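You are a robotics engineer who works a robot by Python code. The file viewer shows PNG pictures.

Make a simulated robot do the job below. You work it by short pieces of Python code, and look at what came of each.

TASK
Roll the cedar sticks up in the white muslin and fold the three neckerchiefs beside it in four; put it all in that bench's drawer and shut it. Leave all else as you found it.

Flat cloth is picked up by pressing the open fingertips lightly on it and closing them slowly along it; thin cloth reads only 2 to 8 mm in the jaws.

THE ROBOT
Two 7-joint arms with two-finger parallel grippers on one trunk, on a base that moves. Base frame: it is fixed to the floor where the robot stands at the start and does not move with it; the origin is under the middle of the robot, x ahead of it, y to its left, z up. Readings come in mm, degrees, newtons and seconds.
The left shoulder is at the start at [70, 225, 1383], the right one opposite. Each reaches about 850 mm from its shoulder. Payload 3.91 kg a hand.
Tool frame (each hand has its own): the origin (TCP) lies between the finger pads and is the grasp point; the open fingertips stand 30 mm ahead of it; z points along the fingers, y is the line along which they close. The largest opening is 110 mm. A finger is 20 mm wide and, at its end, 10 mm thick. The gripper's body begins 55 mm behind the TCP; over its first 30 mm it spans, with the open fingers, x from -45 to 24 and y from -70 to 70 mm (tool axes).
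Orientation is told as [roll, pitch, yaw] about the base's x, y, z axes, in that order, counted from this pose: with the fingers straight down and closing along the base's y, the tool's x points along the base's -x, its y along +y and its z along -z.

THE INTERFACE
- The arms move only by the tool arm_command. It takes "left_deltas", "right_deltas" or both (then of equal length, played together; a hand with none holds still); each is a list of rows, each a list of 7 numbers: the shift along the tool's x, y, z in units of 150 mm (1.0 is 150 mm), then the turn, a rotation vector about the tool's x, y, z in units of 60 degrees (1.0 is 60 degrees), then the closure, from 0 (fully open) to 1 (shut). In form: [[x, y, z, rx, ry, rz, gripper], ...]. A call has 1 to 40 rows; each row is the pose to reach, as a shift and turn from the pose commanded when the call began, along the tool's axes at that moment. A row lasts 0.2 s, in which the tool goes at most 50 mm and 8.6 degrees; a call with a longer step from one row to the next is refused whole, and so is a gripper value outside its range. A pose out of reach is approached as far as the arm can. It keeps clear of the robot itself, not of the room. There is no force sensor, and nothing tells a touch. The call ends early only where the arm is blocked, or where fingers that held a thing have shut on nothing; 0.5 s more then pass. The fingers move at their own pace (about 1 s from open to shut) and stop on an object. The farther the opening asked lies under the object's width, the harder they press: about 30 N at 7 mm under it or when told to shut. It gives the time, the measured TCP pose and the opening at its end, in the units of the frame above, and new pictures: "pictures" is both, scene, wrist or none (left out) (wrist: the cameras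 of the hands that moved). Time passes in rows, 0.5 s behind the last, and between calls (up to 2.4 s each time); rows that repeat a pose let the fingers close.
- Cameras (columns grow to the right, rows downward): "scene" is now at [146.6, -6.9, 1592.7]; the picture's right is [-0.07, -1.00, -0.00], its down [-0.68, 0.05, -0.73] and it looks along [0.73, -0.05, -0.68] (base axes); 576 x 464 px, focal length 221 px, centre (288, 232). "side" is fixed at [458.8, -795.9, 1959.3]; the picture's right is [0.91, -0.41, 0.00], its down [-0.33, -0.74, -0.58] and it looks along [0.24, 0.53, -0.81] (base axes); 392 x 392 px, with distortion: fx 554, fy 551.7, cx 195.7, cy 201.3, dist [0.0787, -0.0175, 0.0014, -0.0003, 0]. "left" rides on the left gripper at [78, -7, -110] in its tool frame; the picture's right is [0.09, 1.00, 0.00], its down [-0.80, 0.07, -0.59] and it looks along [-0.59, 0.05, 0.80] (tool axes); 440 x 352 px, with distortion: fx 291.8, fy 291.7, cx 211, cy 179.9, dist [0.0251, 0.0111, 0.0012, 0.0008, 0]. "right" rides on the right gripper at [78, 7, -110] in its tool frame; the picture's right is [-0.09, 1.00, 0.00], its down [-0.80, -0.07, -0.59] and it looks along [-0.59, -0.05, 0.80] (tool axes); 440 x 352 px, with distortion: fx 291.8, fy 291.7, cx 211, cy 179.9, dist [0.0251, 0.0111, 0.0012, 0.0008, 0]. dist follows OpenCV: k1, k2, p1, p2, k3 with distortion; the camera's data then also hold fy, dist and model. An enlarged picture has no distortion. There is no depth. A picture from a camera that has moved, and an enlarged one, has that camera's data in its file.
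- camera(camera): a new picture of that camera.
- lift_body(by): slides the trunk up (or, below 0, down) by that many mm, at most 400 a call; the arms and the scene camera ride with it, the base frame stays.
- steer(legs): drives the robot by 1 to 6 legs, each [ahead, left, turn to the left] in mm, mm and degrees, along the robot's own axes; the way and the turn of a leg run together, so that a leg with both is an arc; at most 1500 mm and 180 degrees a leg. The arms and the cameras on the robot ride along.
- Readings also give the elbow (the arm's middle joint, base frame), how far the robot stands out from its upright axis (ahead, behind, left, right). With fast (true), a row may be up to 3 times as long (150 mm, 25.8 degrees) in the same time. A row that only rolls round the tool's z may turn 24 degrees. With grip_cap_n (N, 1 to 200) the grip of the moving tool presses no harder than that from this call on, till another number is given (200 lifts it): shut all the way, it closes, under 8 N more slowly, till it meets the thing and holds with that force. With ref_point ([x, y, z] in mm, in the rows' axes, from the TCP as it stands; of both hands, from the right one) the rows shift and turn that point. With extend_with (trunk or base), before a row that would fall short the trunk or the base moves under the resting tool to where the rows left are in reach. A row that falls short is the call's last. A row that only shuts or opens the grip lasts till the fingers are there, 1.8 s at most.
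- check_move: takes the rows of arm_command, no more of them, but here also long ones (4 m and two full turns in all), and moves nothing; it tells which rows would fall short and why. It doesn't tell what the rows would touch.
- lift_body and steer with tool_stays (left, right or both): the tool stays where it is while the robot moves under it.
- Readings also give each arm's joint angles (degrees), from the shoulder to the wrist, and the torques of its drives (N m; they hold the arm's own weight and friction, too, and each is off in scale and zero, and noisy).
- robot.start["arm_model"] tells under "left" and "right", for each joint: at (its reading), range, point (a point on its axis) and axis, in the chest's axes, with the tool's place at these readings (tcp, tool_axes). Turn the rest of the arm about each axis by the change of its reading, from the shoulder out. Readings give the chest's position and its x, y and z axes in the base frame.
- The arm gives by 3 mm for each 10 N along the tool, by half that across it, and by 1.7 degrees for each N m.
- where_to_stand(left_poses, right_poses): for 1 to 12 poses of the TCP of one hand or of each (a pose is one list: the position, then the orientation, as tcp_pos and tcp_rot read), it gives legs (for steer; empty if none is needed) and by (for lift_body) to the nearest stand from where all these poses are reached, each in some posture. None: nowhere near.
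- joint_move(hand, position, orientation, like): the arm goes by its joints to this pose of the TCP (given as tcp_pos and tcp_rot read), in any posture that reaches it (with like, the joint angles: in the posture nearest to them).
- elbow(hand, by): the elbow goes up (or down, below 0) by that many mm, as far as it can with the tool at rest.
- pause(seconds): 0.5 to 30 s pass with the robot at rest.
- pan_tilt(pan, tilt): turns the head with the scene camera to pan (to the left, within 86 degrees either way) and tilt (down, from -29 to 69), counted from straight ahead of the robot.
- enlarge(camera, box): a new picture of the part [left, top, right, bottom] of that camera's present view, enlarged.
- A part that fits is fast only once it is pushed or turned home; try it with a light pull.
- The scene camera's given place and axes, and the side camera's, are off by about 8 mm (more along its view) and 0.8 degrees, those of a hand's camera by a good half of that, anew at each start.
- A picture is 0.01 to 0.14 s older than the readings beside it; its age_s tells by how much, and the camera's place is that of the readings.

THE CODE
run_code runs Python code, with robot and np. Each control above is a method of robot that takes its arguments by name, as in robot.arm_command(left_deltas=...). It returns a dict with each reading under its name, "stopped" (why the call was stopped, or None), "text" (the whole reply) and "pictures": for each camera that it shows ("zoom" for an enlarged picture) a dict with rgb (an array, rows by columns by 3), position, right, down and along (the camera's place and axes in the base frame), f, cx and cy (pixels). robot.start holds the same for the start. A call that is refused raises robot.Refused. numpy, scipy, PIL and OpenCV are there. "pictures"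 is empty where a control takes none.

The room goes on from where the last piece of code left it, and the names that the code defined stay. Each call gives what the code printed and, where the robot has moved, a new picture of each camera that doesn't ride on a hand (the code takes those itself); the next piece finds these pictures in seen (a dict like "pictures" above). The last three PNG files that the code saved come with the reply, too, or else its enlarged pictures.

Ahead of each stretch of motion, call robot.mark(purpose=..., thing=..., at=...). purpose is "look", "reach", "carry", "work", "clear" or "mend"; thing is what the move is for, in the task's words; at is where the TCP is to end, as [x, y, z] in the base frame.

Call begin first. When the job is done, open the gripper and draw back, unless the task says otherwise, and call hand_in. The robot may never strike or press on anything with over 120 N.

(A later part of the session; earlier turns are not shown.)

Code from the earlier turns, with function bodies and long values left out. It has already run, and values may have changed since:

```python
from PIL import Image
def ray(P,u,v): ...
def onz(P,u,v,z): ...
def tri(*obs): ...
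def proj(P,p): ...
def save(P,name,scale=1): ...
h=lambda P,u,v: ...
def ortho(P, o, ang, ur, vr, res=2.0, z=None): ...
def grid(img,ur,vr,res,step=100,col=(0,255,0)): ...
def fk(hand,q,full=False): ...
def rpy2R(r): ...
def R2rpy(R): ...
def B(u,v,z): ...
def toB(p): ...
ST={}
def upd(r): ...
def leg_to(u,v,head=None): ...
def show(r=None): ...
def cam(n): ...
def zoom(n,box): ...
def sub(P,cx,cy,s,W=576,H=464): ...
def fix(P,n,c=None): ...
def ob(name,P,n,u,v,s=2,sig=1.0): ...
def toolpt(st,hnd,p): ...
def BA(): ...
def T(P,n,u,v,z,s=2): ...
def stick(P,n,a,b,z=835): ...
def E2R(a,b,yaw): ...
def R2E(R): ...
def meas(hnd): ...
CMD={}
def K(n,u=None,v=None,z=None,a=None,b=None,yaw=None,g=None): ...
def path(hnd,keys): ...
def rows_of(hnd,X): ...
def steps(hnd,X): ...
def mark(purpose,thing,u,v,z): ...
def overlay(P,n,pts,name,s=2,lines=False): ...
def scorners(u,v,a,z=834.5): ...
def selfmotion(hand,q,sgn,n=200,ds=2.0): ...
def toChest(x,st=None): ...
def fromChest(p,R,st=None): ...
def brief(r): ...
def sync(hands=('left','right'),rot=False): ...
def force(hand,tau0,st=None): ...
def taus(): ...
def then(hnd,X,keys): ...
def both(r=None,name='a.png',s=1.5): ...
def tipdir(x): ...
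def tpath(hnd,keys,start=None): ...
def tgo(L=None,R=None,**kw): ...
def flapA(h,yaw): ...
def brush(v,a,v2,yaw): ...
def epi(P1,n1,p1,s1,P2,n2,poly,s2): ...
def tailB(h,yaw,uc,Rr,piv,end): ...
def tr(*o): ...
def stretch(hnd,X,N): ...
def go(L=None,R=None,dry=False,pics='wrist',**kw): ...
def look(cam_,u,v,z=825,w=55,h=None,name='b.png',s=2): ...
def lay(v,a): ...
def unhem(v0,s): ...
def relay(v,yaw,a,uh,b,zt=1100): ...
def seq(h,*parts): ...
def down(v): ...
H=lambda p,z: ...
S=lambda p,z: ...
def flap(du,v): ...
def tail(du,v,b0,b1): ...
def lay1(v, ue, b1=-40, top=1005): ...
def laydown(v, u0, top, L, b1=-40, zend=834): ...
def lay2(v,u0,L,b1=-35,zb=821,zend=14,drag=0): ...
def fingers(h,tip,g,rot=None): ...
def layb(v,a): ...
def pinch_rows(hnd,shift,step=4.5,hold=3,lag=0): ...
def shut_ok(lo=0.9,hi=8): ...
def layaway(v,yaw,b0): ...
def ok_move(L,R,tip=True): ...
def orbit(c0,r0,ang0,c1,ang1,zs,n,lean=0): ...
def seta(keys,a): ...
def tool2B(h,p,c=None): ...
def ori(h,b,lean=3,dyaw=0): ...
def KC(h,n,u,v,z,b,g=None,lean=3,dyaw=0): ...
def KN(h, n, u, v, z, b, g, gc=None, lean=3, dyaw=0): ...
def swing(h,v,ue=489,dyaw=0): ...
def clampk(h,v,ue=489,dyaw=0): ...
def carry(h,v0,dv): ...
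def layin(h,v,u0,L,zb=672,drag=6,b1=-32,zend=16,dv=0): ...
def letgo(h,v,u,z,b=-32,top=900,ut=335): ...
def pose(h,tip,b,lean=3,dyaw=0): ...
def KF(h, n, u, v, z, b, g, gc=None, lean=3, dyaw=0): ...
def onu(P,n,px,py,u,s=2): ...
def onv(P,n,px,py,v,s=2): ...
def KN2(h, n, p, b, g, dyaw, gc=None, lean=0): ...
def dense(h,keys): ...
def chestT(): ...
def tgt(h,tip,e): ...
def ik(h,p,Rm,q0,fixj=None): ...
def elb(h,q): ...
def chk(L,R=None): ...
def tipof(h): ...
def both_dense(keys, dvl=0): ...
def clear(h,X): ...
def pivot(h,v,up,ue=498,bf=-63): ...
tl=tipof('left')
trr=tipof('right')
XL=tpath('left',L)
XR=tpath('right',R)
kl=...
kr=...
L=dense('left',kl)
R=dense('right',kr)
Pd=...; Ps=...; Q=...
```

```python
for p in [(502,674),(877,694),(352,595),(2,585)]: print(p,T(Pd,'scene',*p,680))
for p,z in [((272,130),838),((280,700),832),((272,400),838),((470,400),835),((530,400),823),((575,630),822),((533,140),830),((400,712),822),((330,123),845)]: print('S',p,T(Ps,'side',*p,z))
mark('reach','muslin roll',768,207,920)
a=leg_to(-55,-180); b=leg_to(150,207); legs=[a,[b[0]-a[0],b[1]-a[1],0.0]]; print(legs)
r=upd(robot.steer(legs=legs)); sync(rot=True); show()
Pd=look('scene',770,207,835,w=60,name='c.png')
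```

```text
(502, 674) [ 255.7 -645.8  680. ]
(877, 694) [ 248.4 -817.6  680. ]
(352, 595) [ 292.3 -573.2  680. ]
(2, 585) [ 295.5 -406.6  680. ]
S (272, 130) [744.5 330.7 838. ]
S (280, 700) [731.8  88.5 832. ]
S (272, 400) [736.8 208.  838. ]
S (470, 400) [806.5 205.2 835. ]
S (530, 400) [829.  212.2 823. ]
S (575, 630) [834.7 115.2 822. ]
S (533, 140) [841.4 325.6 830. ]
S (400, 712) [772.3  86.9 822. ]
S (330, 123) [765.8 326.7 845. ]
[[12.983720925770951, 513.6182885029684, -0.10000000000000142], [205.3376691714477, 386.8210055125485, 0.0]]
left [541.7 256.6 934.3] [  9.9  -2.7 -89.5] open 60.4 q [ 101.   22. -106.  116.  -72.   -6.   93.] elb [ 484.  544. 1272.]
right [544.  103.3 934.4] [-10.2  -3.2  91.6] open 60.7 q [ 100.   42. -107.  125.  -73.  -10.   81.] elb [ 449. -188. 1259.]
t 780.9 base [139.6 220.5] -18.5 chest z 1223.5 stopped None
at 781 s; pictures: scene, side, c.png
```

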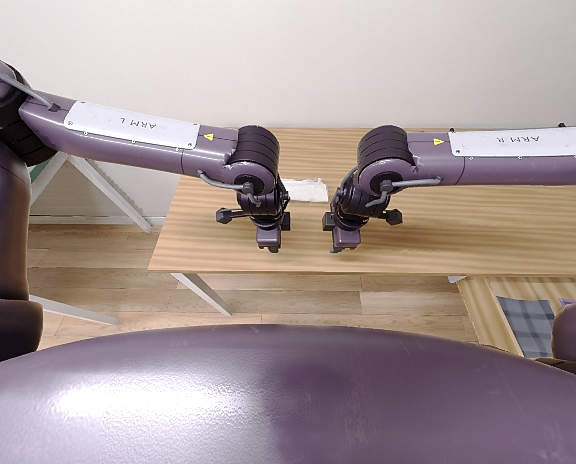

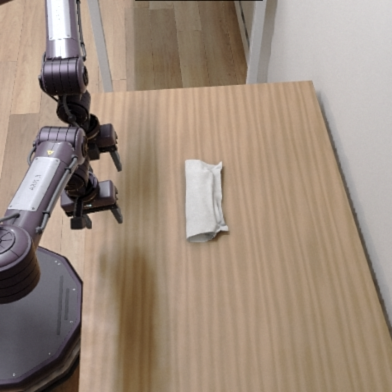

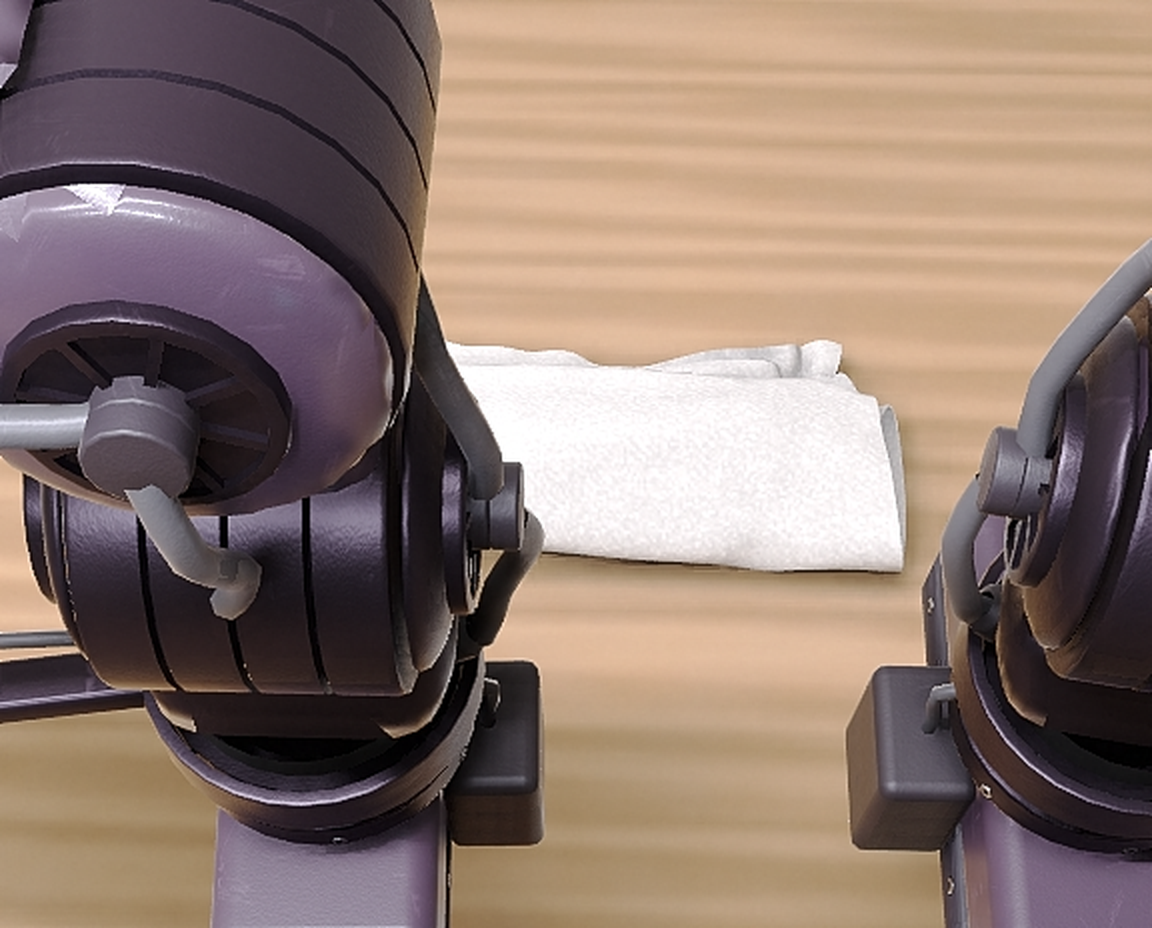

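```python
L=[KC('left',7,776,262,885,0,88,lean=4,dyaw=-3),KC('left',4,776,262,822,0,88,lean=4,dyaw=-3)]; R=[KC('right',7,770,153,885,0,88,lean=4,dyaw=-3),KC('right',4,770,153,822,0,88,lean=4,dyaw=-3)]
print(chk(L,R))
for h,tip in(('left',(776,262,822)),('right',(770,153,822))):
    p,Rm=tgt(h,tip,ori(h,0,4,-3)); print(h,ik(h,p,Rm,np.array([90,0,-115,40,-70,20,45.])))
```

```text
OK
left (array([  85.9,  -13.2, -138.7,   23.5,  -58. ,   43.2,   47.7]), np.float64(0.00010970719457809773))
right (array([  86. ,   -0.9, -117.3,   33.5,  -67.7,   23. ,   43.9]), np.float64(1.3555904131404911e-05))
at 781 s; pictures: scene, side
```

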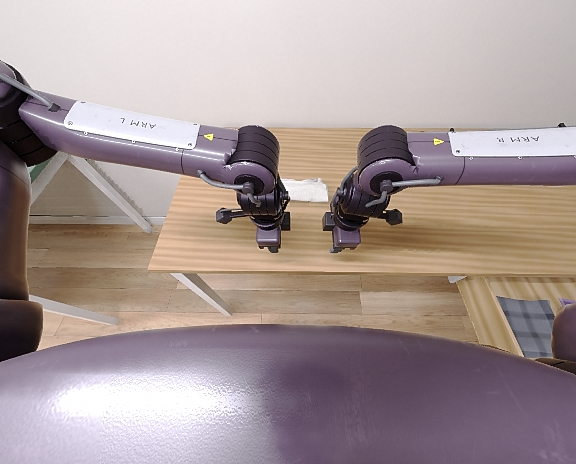

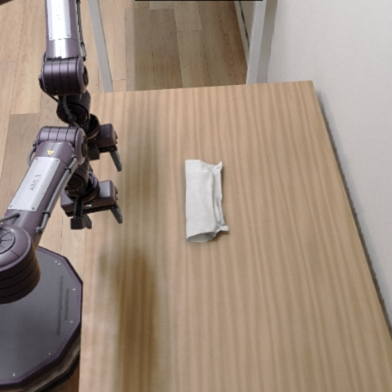

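```python
mark('reach','muslin roll',773,207,915)
L=[KC('left',8,776,262,935,0,90,lean=4,dyaw=-3)]; R=[KC('right',8,770,153,935,0,90,lean=4,dyaw=-3)]
if ok_move(L,R):
    r=tgo(L,R); upd(robot.lift_body(by=-50)); sync(); show()
    Q={h:cam(h) for h in('left','right')}; both({'pictures':Q},'a.png',2)
    Pd=look('scene',770,207,835,w=55,name='c.png')
```

```text
left at [777.3 263.  965.2  -3.7   0.4 -92.8] err [ 1.2 -1.   0.3  0.3  0.2  0.2] open 88.4 q [ 106   -7 -138   46  -58   47   56]
right at [769.6 149.3 965.1   3.9  -0.2  86.9] err [-0.3 -1.6  0.2 -0.1 -0.  -0.1] open 89.1 q [ 102    5 -119   50  -72   29   52]
left [777.2 263.6 915.6] [ -0.1  -3.8 -92.9] open 88.4 q [ 106.   -7. -138.   46.  -57.   47.   57.] elb [ 495.  400. 1242.]
right [769.4 149.8 915.8] [-0.1 -3.9 86.9] open 89.1 q [ 102.    5. -119.   50.  -72.   30.   52.] elb [ 508.   -9. 1229.]
t 785.6 base [139.6 220.5] -18.5 chest z 1174.0 stopped None
at 786 s; pictures: scene, side, a.png, c.png
```

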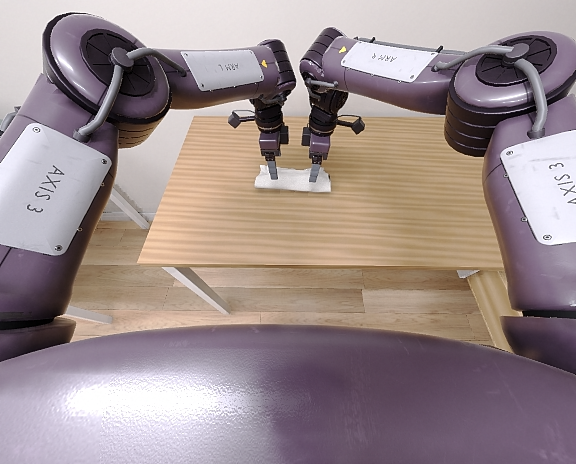

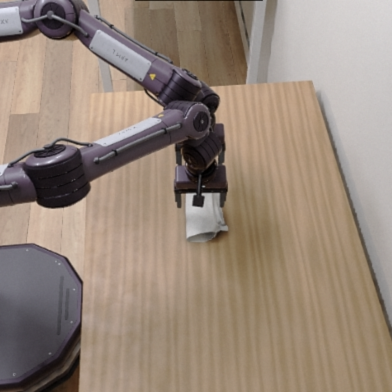

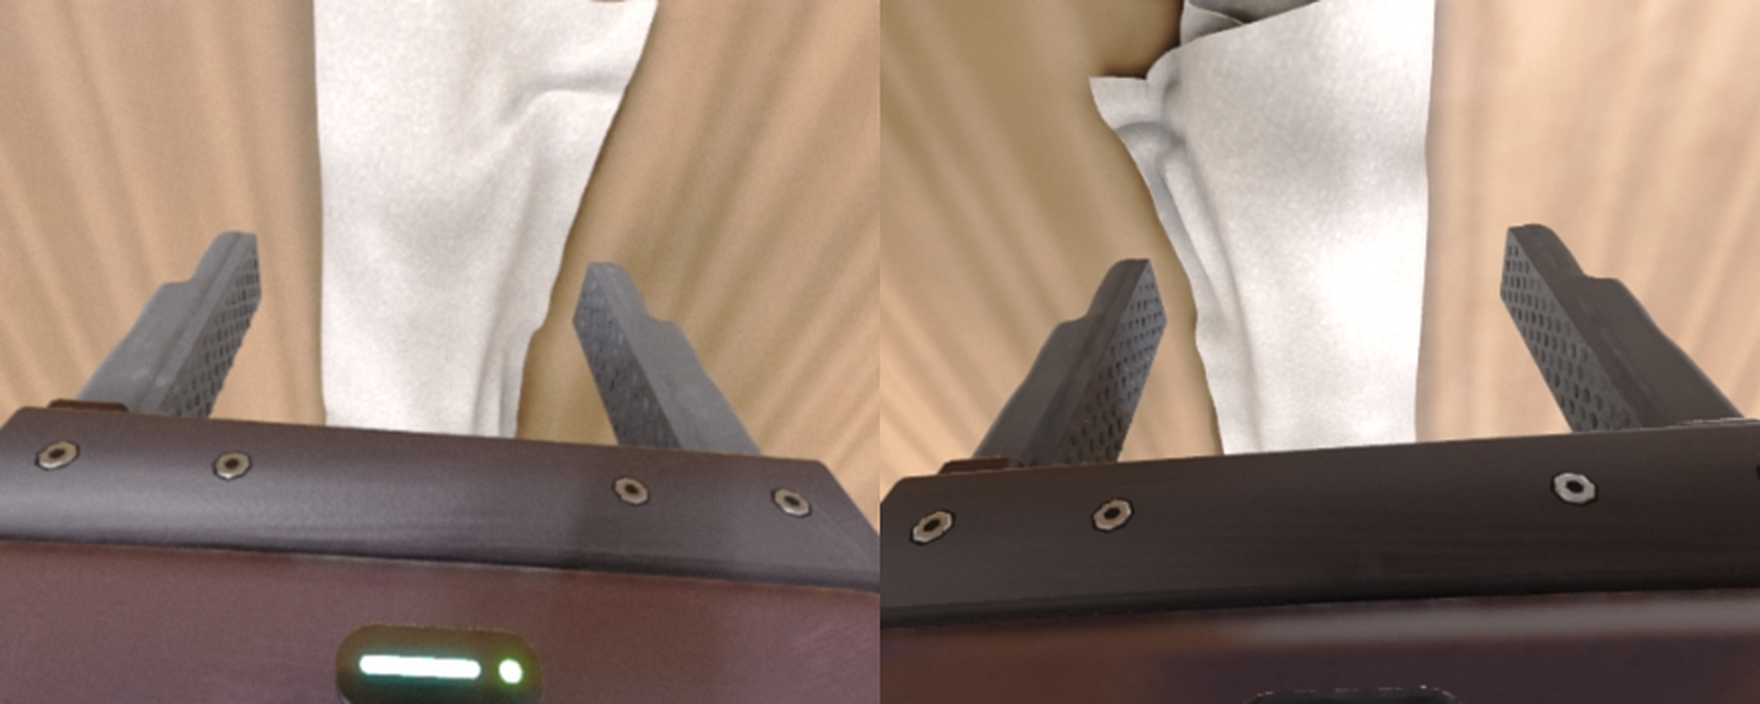

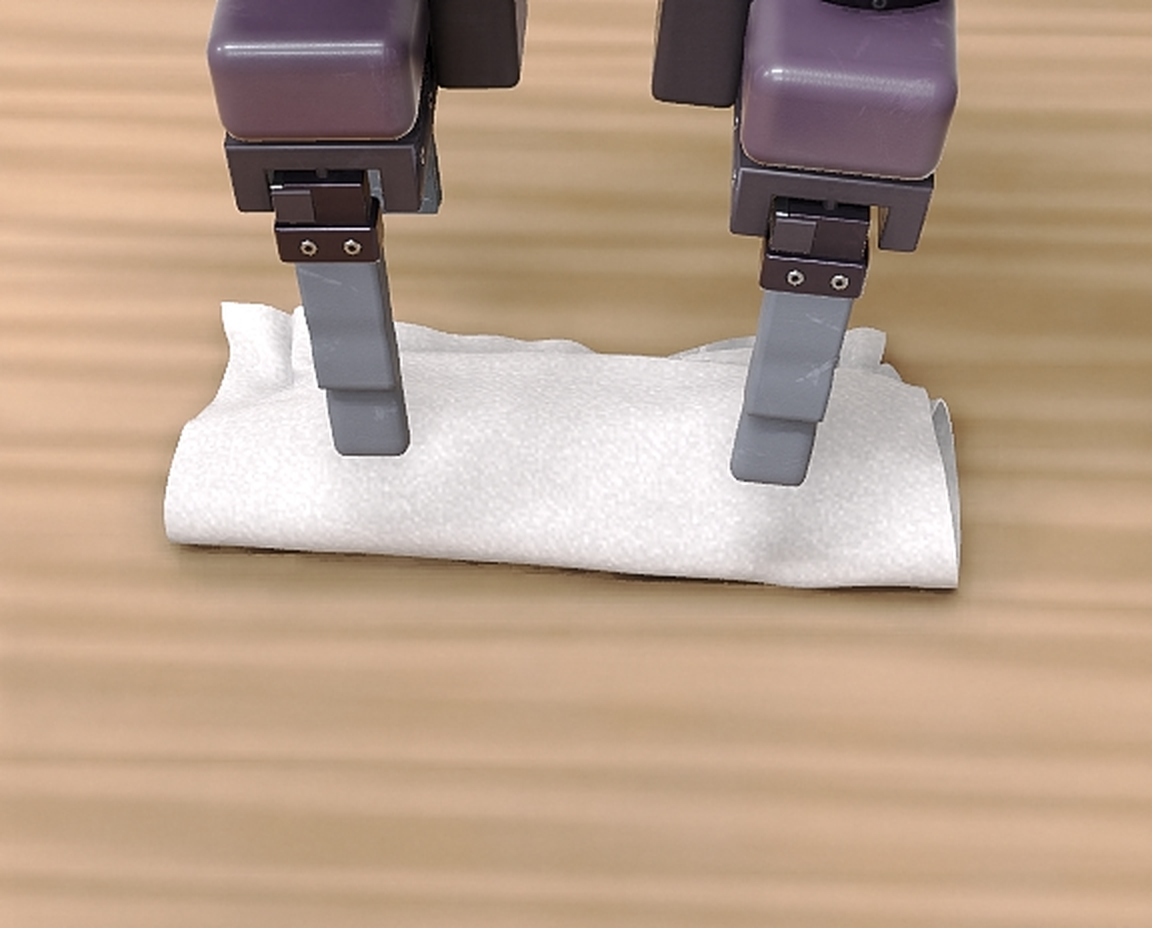

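```python
for p in [(316,20),(321,170),(322,300)]: print('L near',T(Q['left'],'left',*p,832))
for p in [(625,90),(590,180),(555,290)]: print('L tail',T(Q['left'],'left',*p,824))
for p in [(545,130),(510,220),(490,300)]: print('L body',T(Q['left'],'left',*p,835))
for p in [(1434,20),(1425,160),(1422,300)]: print('R near',T(Q['right'],'right',p[0]-880,p[1],832))
for p in [(1120,140),(1160,215),(1195,310)]: print('R tail',T(Q['right'],'right',p[0]-880,p[1],824))
for p in [(1190,150),(1215,220),(1235,300)]: print('R body',T(Q['right'],'right',p[0]-880,p[1],835))
overlay(Q['left'],'left',fingers('left',(778,262,822),90),'a.png'); overlay(Q['right'],'right',fingers('right',(771,153,822),90),'b.png')
save(np.hstack([np.array(Image.open('a.png')),np.array(Image.open('b.png'))]),'a.png')
Ps=look('side',780,110,835,w=30,name='b.png')
```

```text
L near [745.2 312.4 832. ]
L near [743.2 268.7 832. ]
L near [739.7 216.1 832. ]
L tail [840.5 295.1 824. ]
L tail [836.2 265.4 824. ]
L tail [832.5 219.3 824. ]
L body [815.  285.6 835. ]
L body [808.3 254.7 835. ]
L body [805.2 220.9 835. ]
R near [733.9 108.  832. ]
R near [736.6 146.7 832. ]
R near [738.2 200.8 832. ]
R tail [833.3 129.1 824. ]
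R tail [828.5 156.4 824. ]
R tail [827.1 198.3 824. ]
R body [808.9 131.7 835. ]
R body [807.  155.8 835. ]
R body [807.5 188.6 835. ]
at 786 s; pictures: a.png, b.png
```

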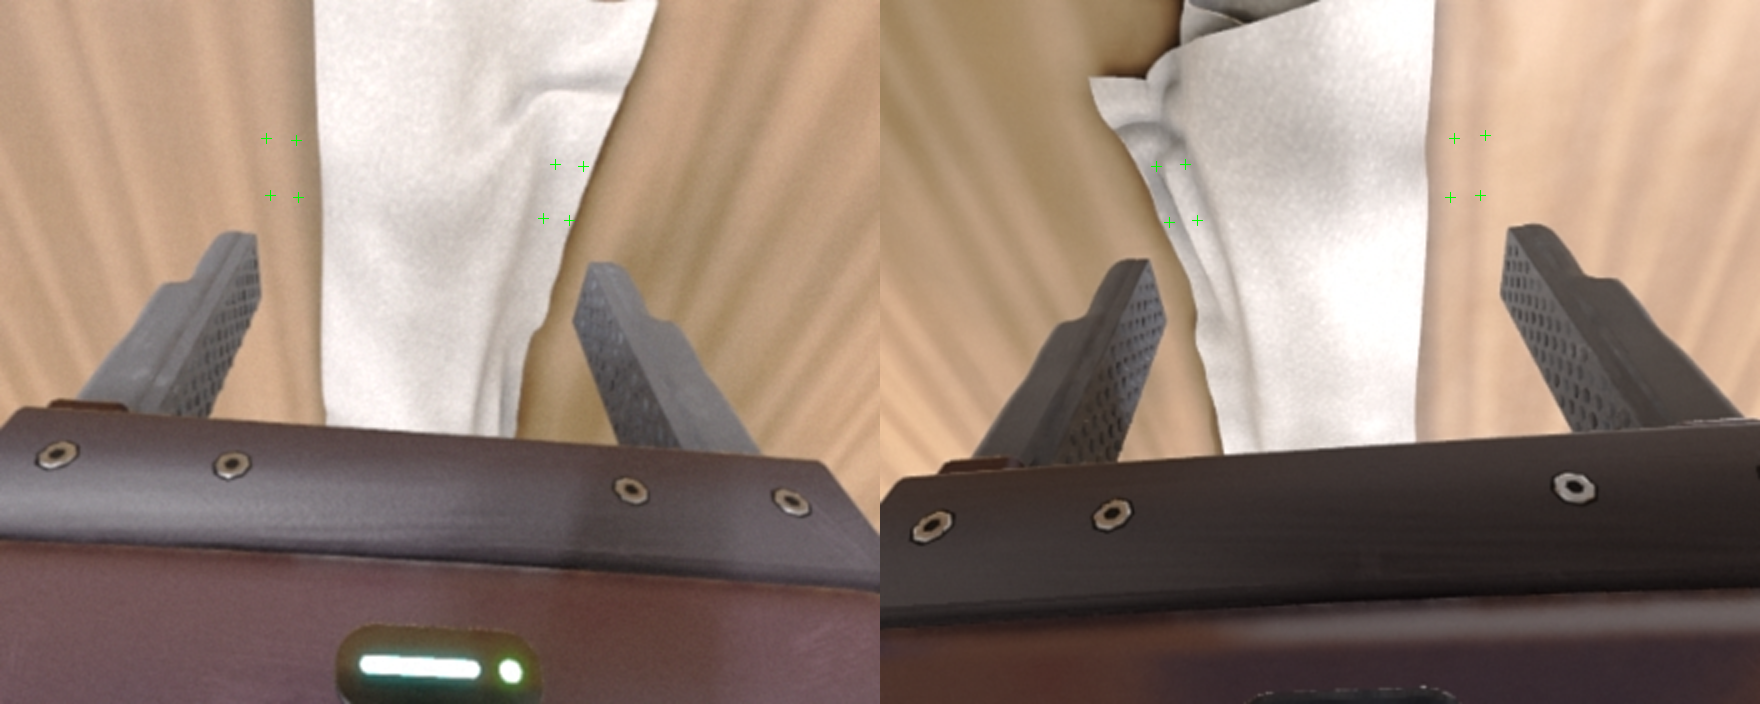

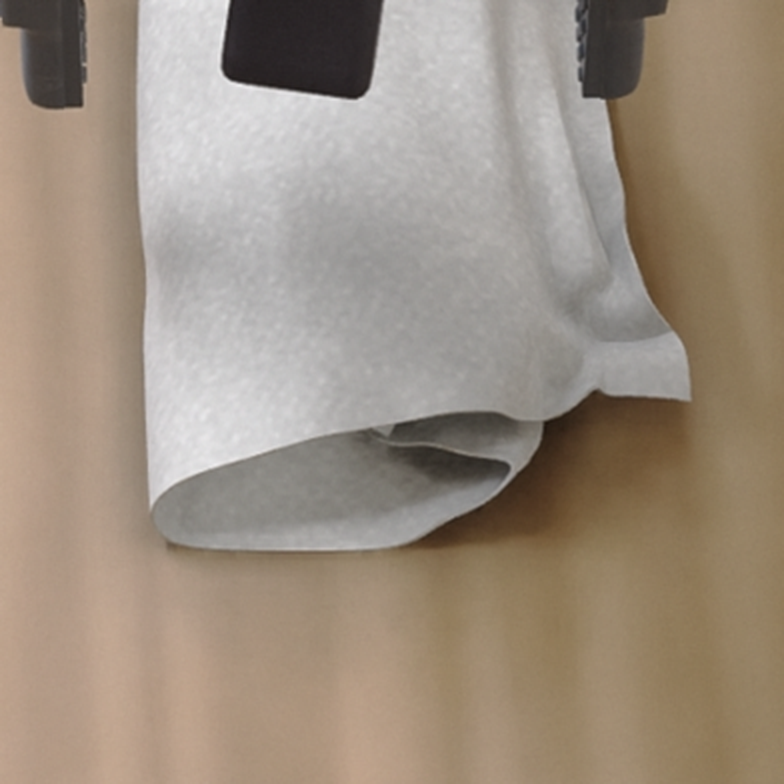

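```python
mark('reach','muslin roll',776,207,852)
def hold_rows(h,u,v):
    ks=[KC(h,3,u,v,836,0,86,lean=4,dyaw=-3),KC(h,2,u,v,821.6,0,86,lean=4,dyaw=-3)]
    X=tpath(h,ks); e=X[-1]
    return X,np.array([np.r_[e[:6],g] for g in (80,74,68,62,56,50,44,38,0,0,0)])
XL,CL=hold_rows('left',779.5,261); XR,CR=hold_rows('right',773,154)
if ok_move(np.vstack([XL,CL]),np.vstack([XR,CR]),tip=False):
    r=go(np.vstack([XL,CL]),np.vstack([XR,CR]),grip_cap_n=7)
    print(ST['left_opening'],ST['right_opening'],ST['time']); Q=r['pictures']; both(r,'a.png',2)
    Pd=look('scene',770,207,835,w=55,name='c.png')
    Ps=look('side',780,120,835,w=35,name='b.png')
```

```text
STOPPED stopped in row 9 (right hand): the held thing left the tool; the commanded pose is now the measured one
left at [779.6 262.9 851.6  -3.9   0.  -93.2] err [ 0.   0.   0.   0.1 -0.1 -0.1] open 60.7 q [  98   -8 -139   41  -54   43   57]
right at [773.  152.3 851.5   3.8  -0.7  86.8] err [ 0.   0.   0.  -0.2 -0.4 -0.1] open 61.7 q [  95    3 -121   45  -67   26   51]
[]
60.7 61.7 794.2
at 796 s; pictures: scene, side, a.png, c.png, b.png
```

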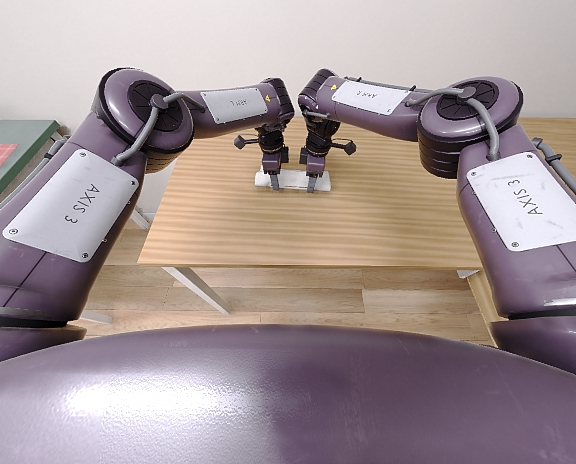

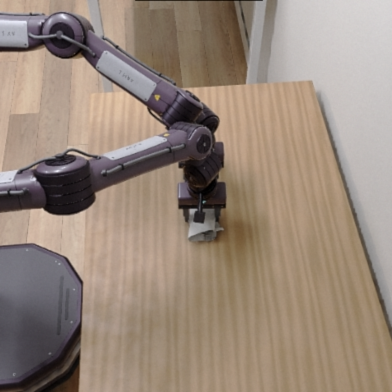

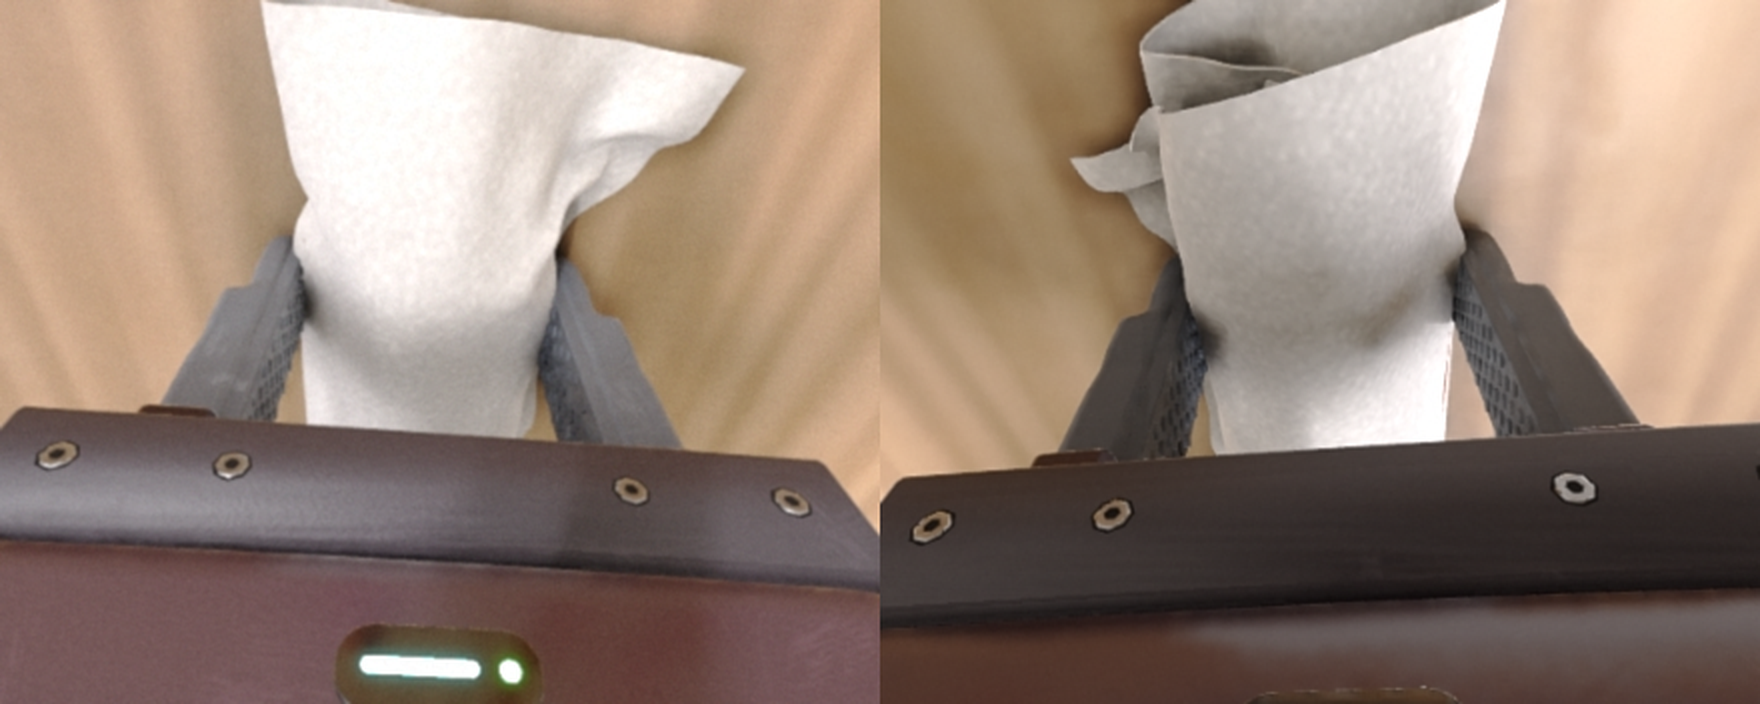

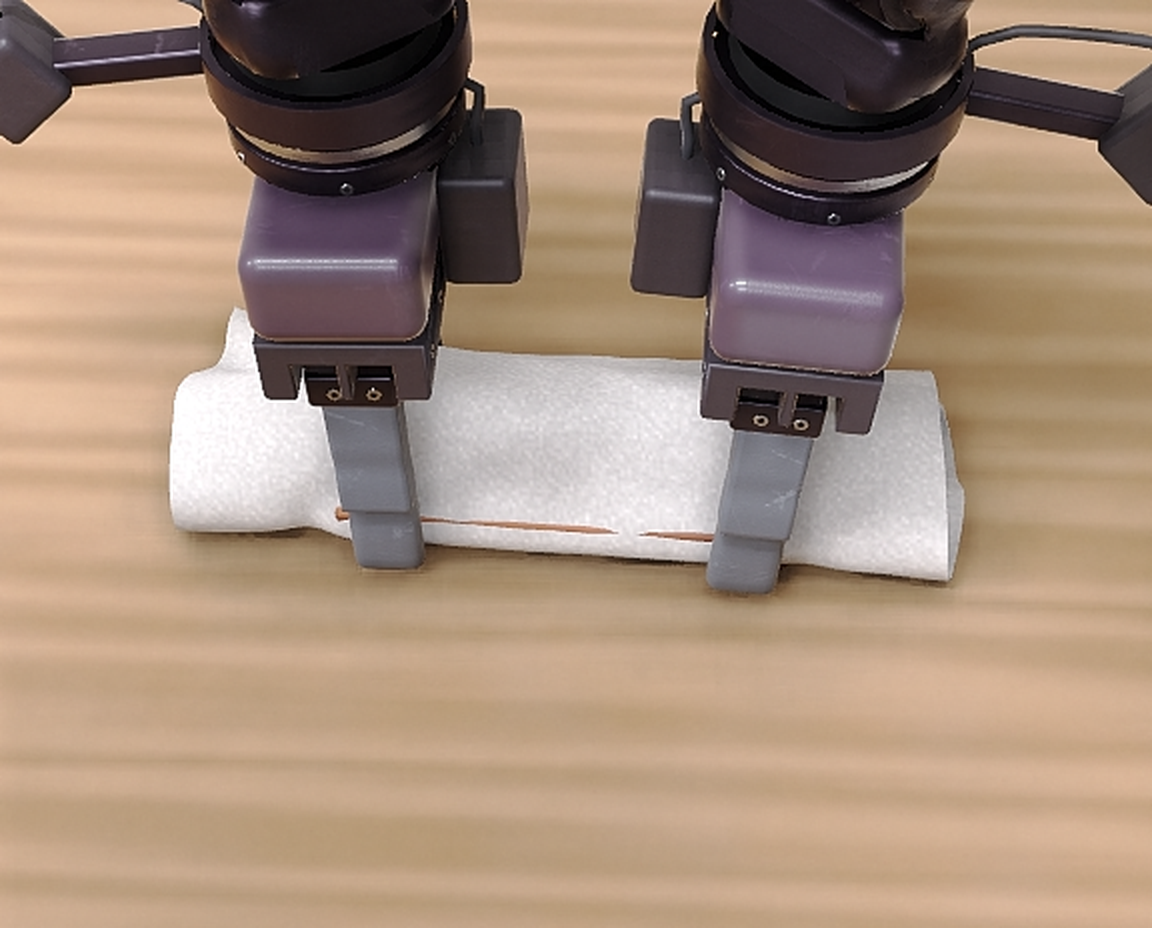

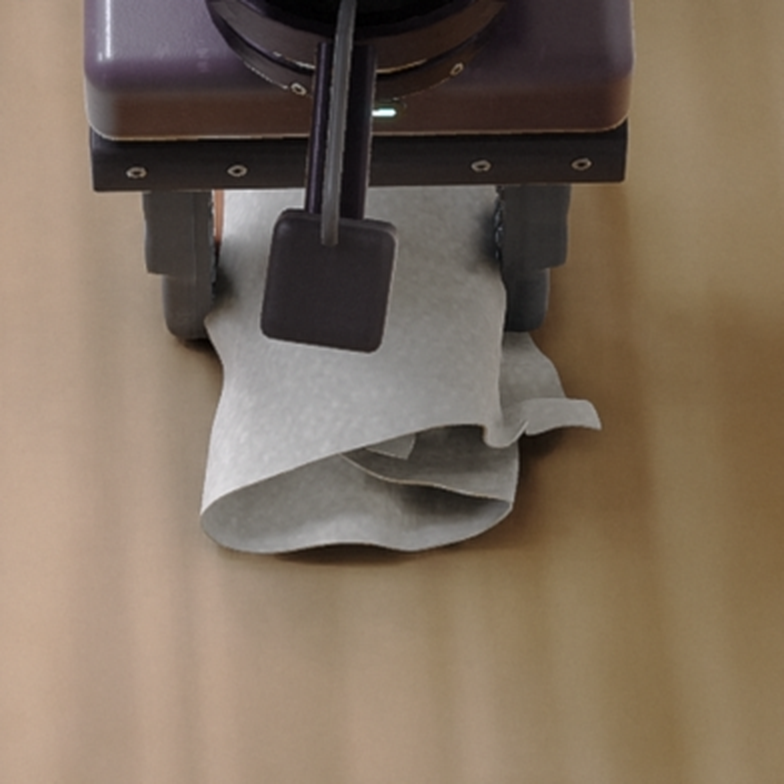

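```python
print(r['text'][:400]); print(CMD)
Pz=look('scene',752,235,832,w=24,name='a.png')
for p in [(335,515),(612,531),(715,537)]: print(T(Pd,'scene',*p,834))
```

```text
time: 794.2
left_tcp_pos: [822.6, -12.4, 851.6]
left_tcp_rot: [0.2, -3.9, -112.7]
left_opening: 60.7
left_joint angles: [97.8, -8.0, -138.9, 40.7, -53.5, 43.4, 56.6]
left_joint torques: [15.2, 1.51, 2.79, -3.53, 0.21, -0.05, 0.01]
left_elbow: [602.9, 204.0, 1199.0]
right_tcp_pos: [779.5, -114.5, 851.5]
right_tcp_rot: [-0.5, -3.8, 67.3]
right_opening: 61.7
right_joint angles: [94.9, 2.6, -120.7, 45
{'left': array([779.6, 262.9, 851.6,  -3.9,   0. , -93.2,   0. ]), 'right': array([773. , 152.3, 851.5,   3.8,  -0.7,  86.8,   0. ])}
[751.6 281.8 834. ]
[746.9 197.1 834. ]
[745.2 165.9 834. ]
at 798 s; pictures: a.png
```

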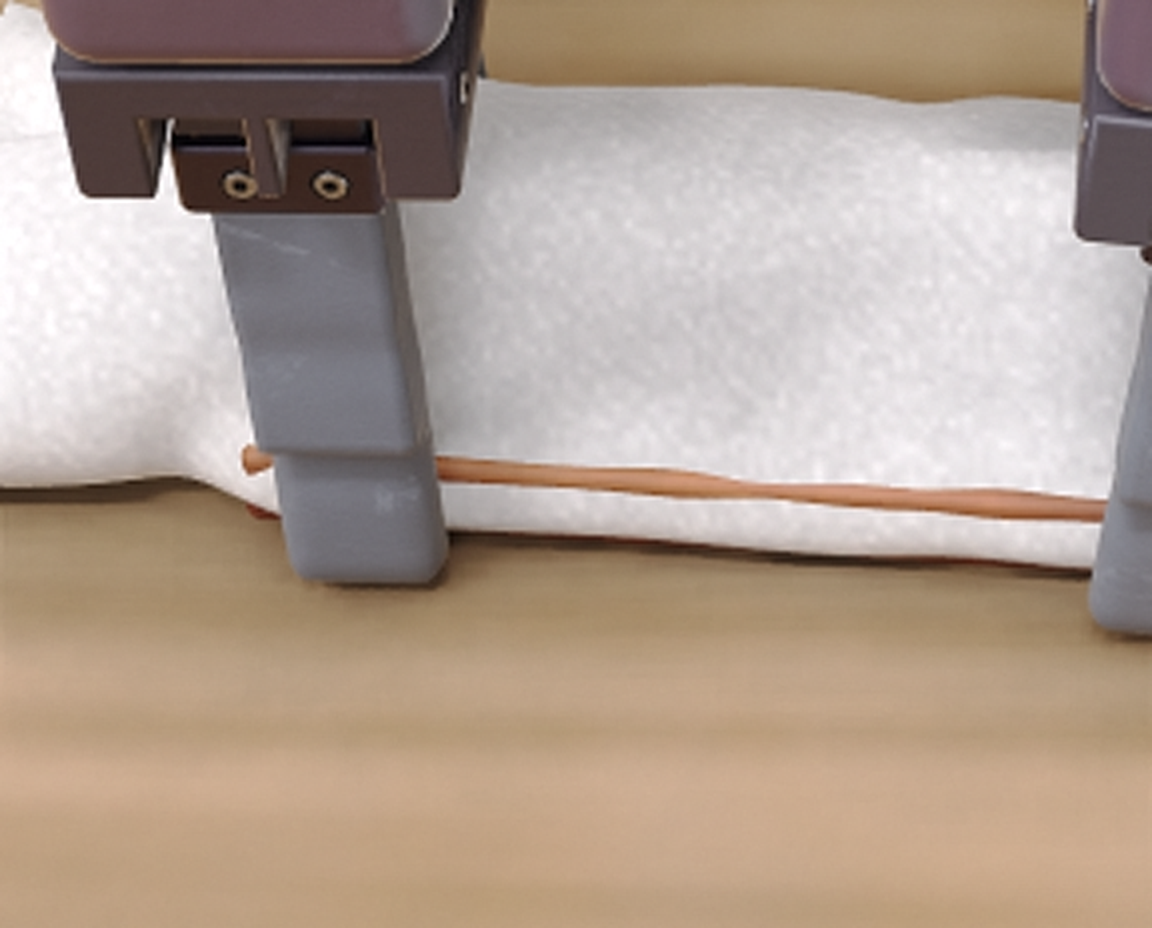

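```python
import re
def run(XL,XR,lo=15,**kw):
    while True:
        r=go(XL,XR,**kw)
        m=re.search(r'row (\d+).*held thing',r['stopped'] or '')
        if not m or min(ST['left_opening'],ST['right_opening'])<lo: return r
        k=int(m.group(1)); 
        if k>=len(XL): return r
        XL,XR=XL[k:],XR[k:]
mark('carry','muslin roll',776,207,900)
CL=np.array([CMD['left']]*2); CR=np.array([CMD['right']]*2); CL[:,2]+=.5; CR[:,2]+=.5
r=run(CL,CR,grip_cap_n=4); o0=(ST['left_opening'],ST['right_opening']); print(o0,ST['time'])
save(r['pictures']['right'],'b.png',1.5)
if min(o0)>20:
    XL=tpath('left',[KC('left',5,777,261,868,0,0,lean=4,dyaw=-2)]); XR=tpath('right',[KC('right',5,773,154,868,0,0,lean=4,dyaw=-2)])
    r=run(XL,XR); print(ST['left_opening'],ST['right_opening'],ST['time']); Q=r['pictures']; both(r,'a.png',2)
    Pd=look('scene',770,207,870,w=55,name='c.png')
    Ps=look('side',780,120,880,w=35,name='b.png')
```

```text
left at [779.3 262.8 852.7  -3.8   0.  -93.3] err [-0.3 -0.1  0.6  0.1  0.  -0.1] open 61.7 q [  98   -8 -139   41  -54   43   57]
right at [773.4 152.5 851.8   3.8  -0.7  86.8] err [ 0.4  0.3 -0.2  0.   0.   0. ] open 61.7 q [  95    3 -121   45  -67   26   51]
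(61.7, 61.7) 800.2
left at [776.  262.5 898.7  -4.2   0.2 -92. ] err [-1.1 -0.6  0.8 -0.2  0.1  0. ] open 61.7 q [ 104   -6 -136   46  -58   44   57]
right at [773.2 151.9 898.4   3.8  -0.1  88. ] err [ 0.3  0.   0.5 -0.2  0.  -0. ] open 61.4 q [ 100    3 -120   47  -72   29   49]
61.7 61.4 802.0
at 803 s; pictures: scene, side, a.png, c.png, b.png
```

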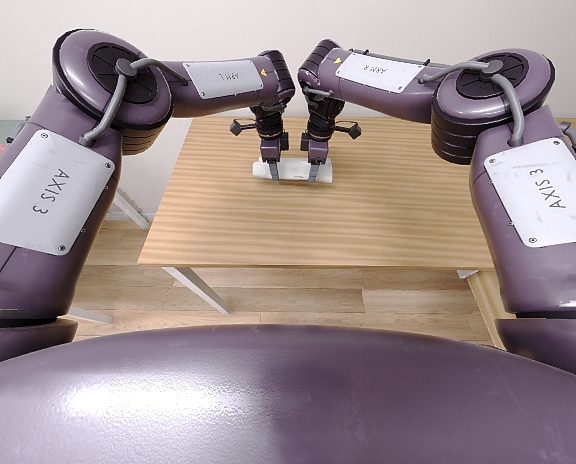

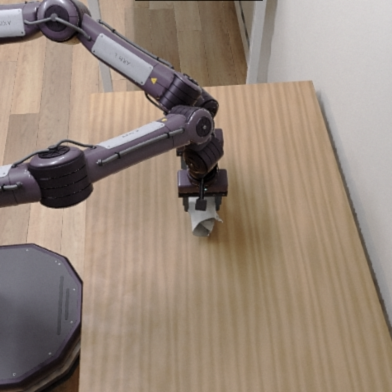

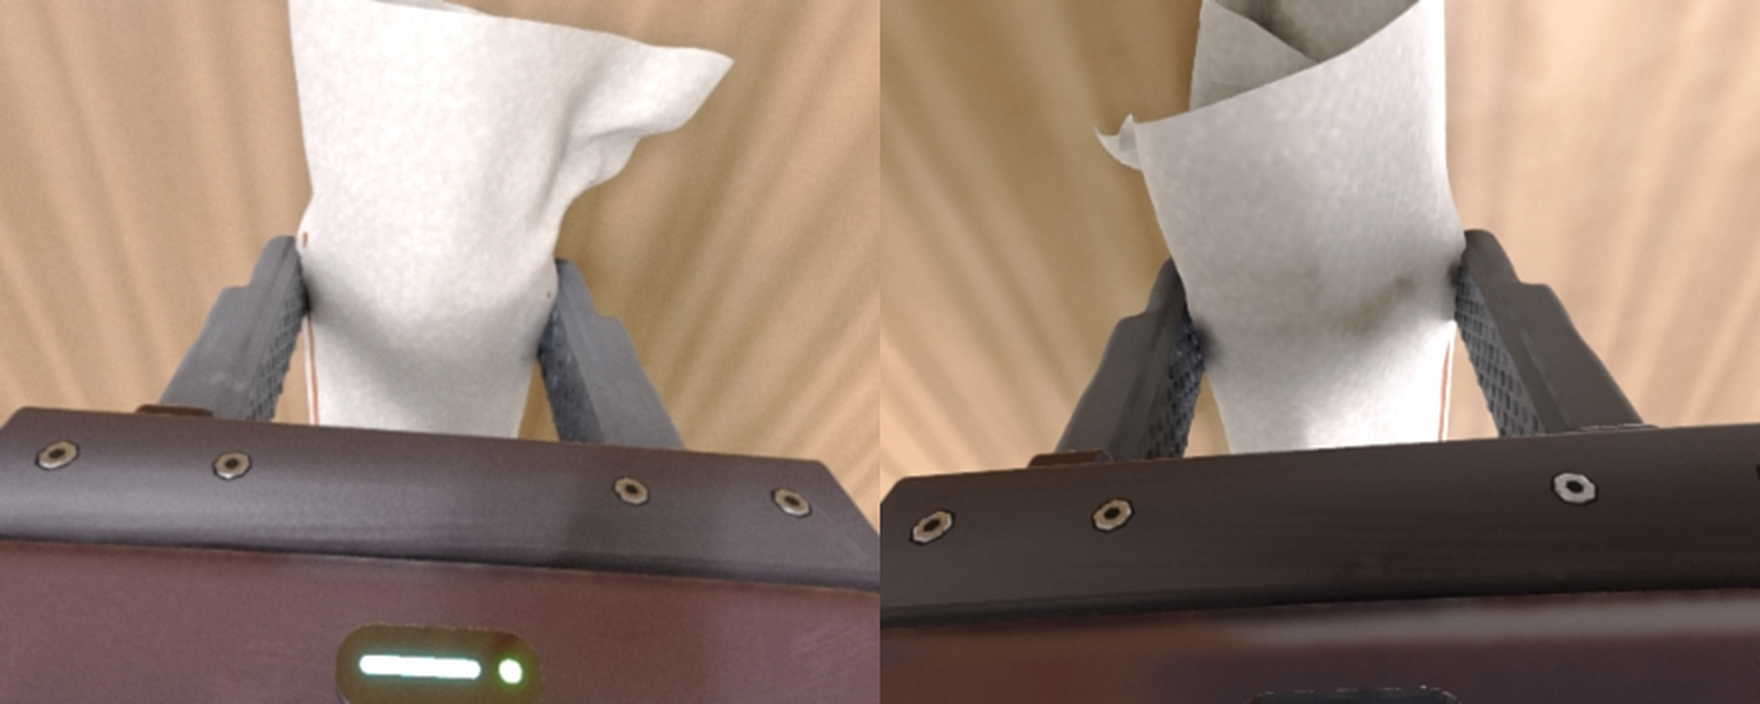

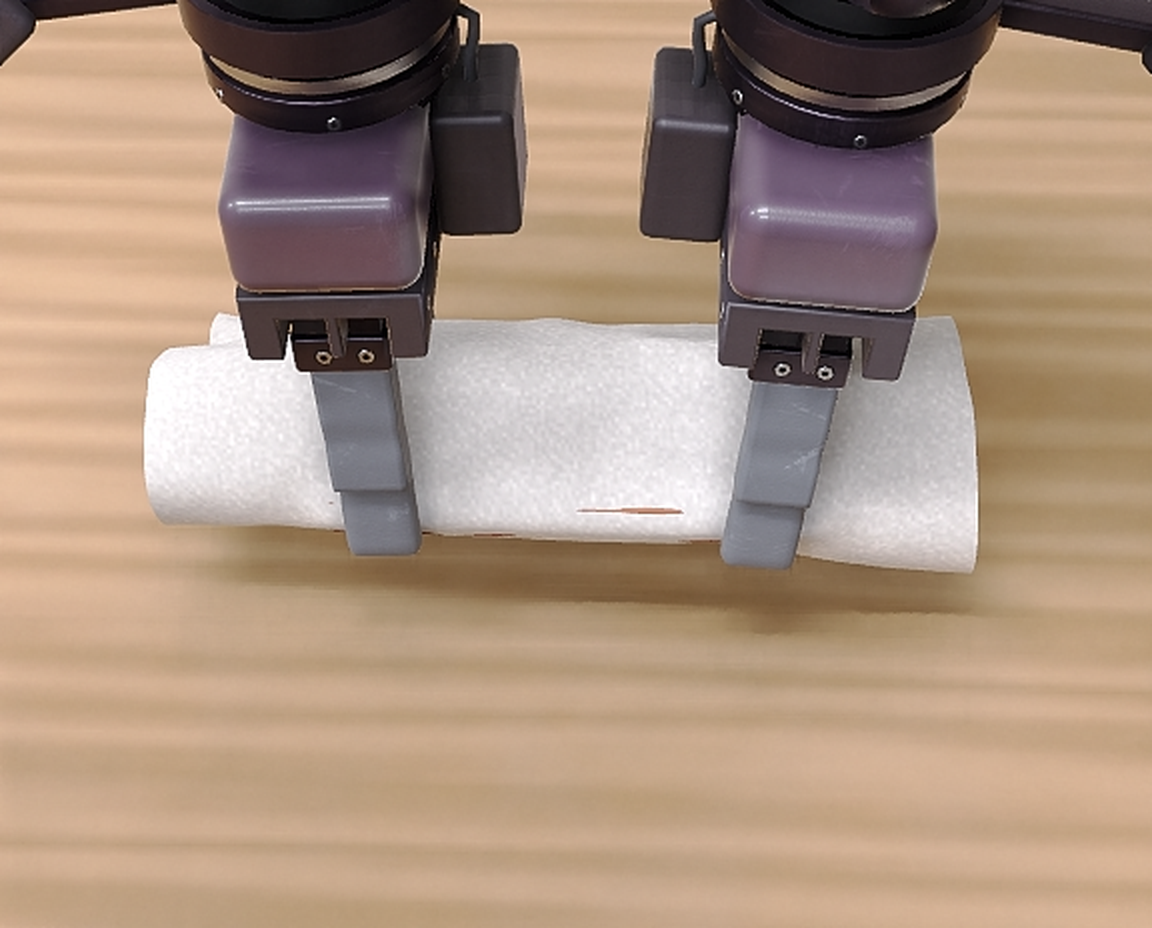

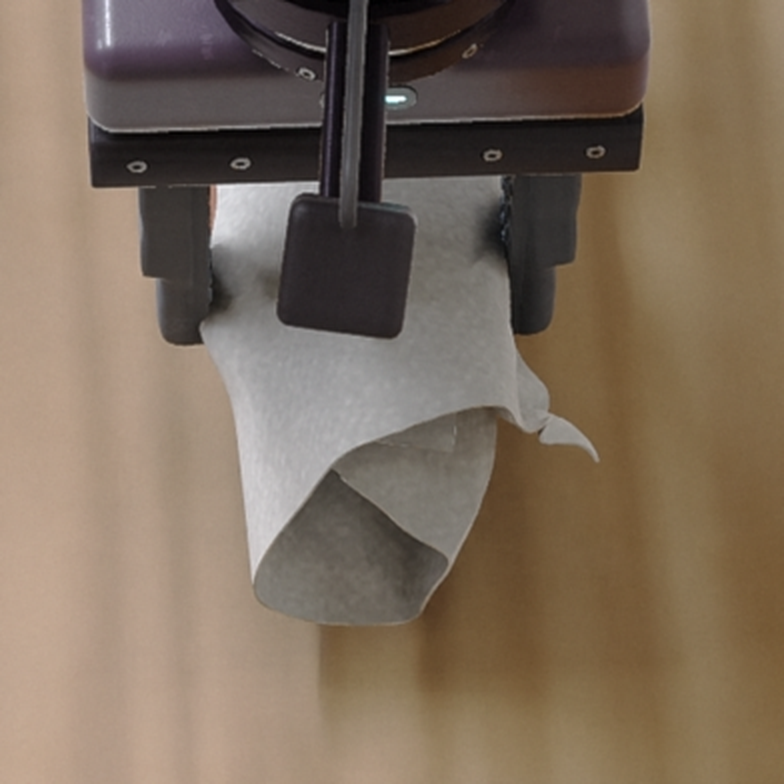

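```python
mark('carry','muslin roll',225,-508,790)
r=upd(robot.steer(legs=[leg_to(-125,-500)])); sync(rot=True); show()
tl=tipof('left'); trr=tipof('right'); print(tl,trr,np.linalg.norm(tl-trr))
Pd=look('scene',300,-560,720,w=95,name='b.png')
d=np.linalg.norm(tl-trr)
def rollpath(h,v): 
    v0=tipof(h)[1]
    return [KC(h,4,410,v0+.4*(v-v0),866,0,0,lean=4,dyaw=0),KC(h,5,262,v,812,0,0,lean=4,dyaw=.7),KC(h,4,222,v,735,0,0,lean=4,dyaw=.7)]
L=rollpath('left',-455); R=rollpath('right',-455-d)
if not r['stopped'] and min(ST['left_opening'],ST['right_opening'])>20 and ok_move(L,R):
    r=run(tpath('left',L),tpath('right',R)); print(ST['left_opening'],ST['right_opening'],ST['time']); Q=r['pictures']; both(r,'a.png',2)
    Pe=look('scene',230,-520,720,w=80,name='c.png')
```

```text
left [ 509.  -463.7  898.5] [ -0.1  -4.2 -93.1] open 61.4 q [ 107.   -6. -142.   50.  -48.   48.   65.] elb [ 230. -319. 1246.]
right [ 504.3 -574.5  898.2] [ 0.2 -3.8 87. ] open 62.0 q [ 100.    3. -120.   46.  -72.   29.   49.] elb [ 238. -721. 1215.]
t 827.3 base [-133.6 -499.3] -19.4 chest z 1173.5 stopped None
[ 508.8 -465.9  868.6] [ 504.3 -572.5  868.3] 106.73098291056836
left at [ 223.4 -452.6  764.1   -4.     0.1  -89.5] err [ 1.4  0.3 -0.8 -0.   0.1 -0.2] open 61.7 q [  96   17 -126  112  -52   -7   91]
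right at [ 222.3 -563.2  765.     4.     0.2   90.5] err [ 0.3  0.6  0.1 -0.   0.2 -0.2] open 61.7 q [  87   26 -117  113  -61  -12   83]
61.7 61.7 831.8
at 833 s; pictures: scene, side, b.png, a.png, c.png
```

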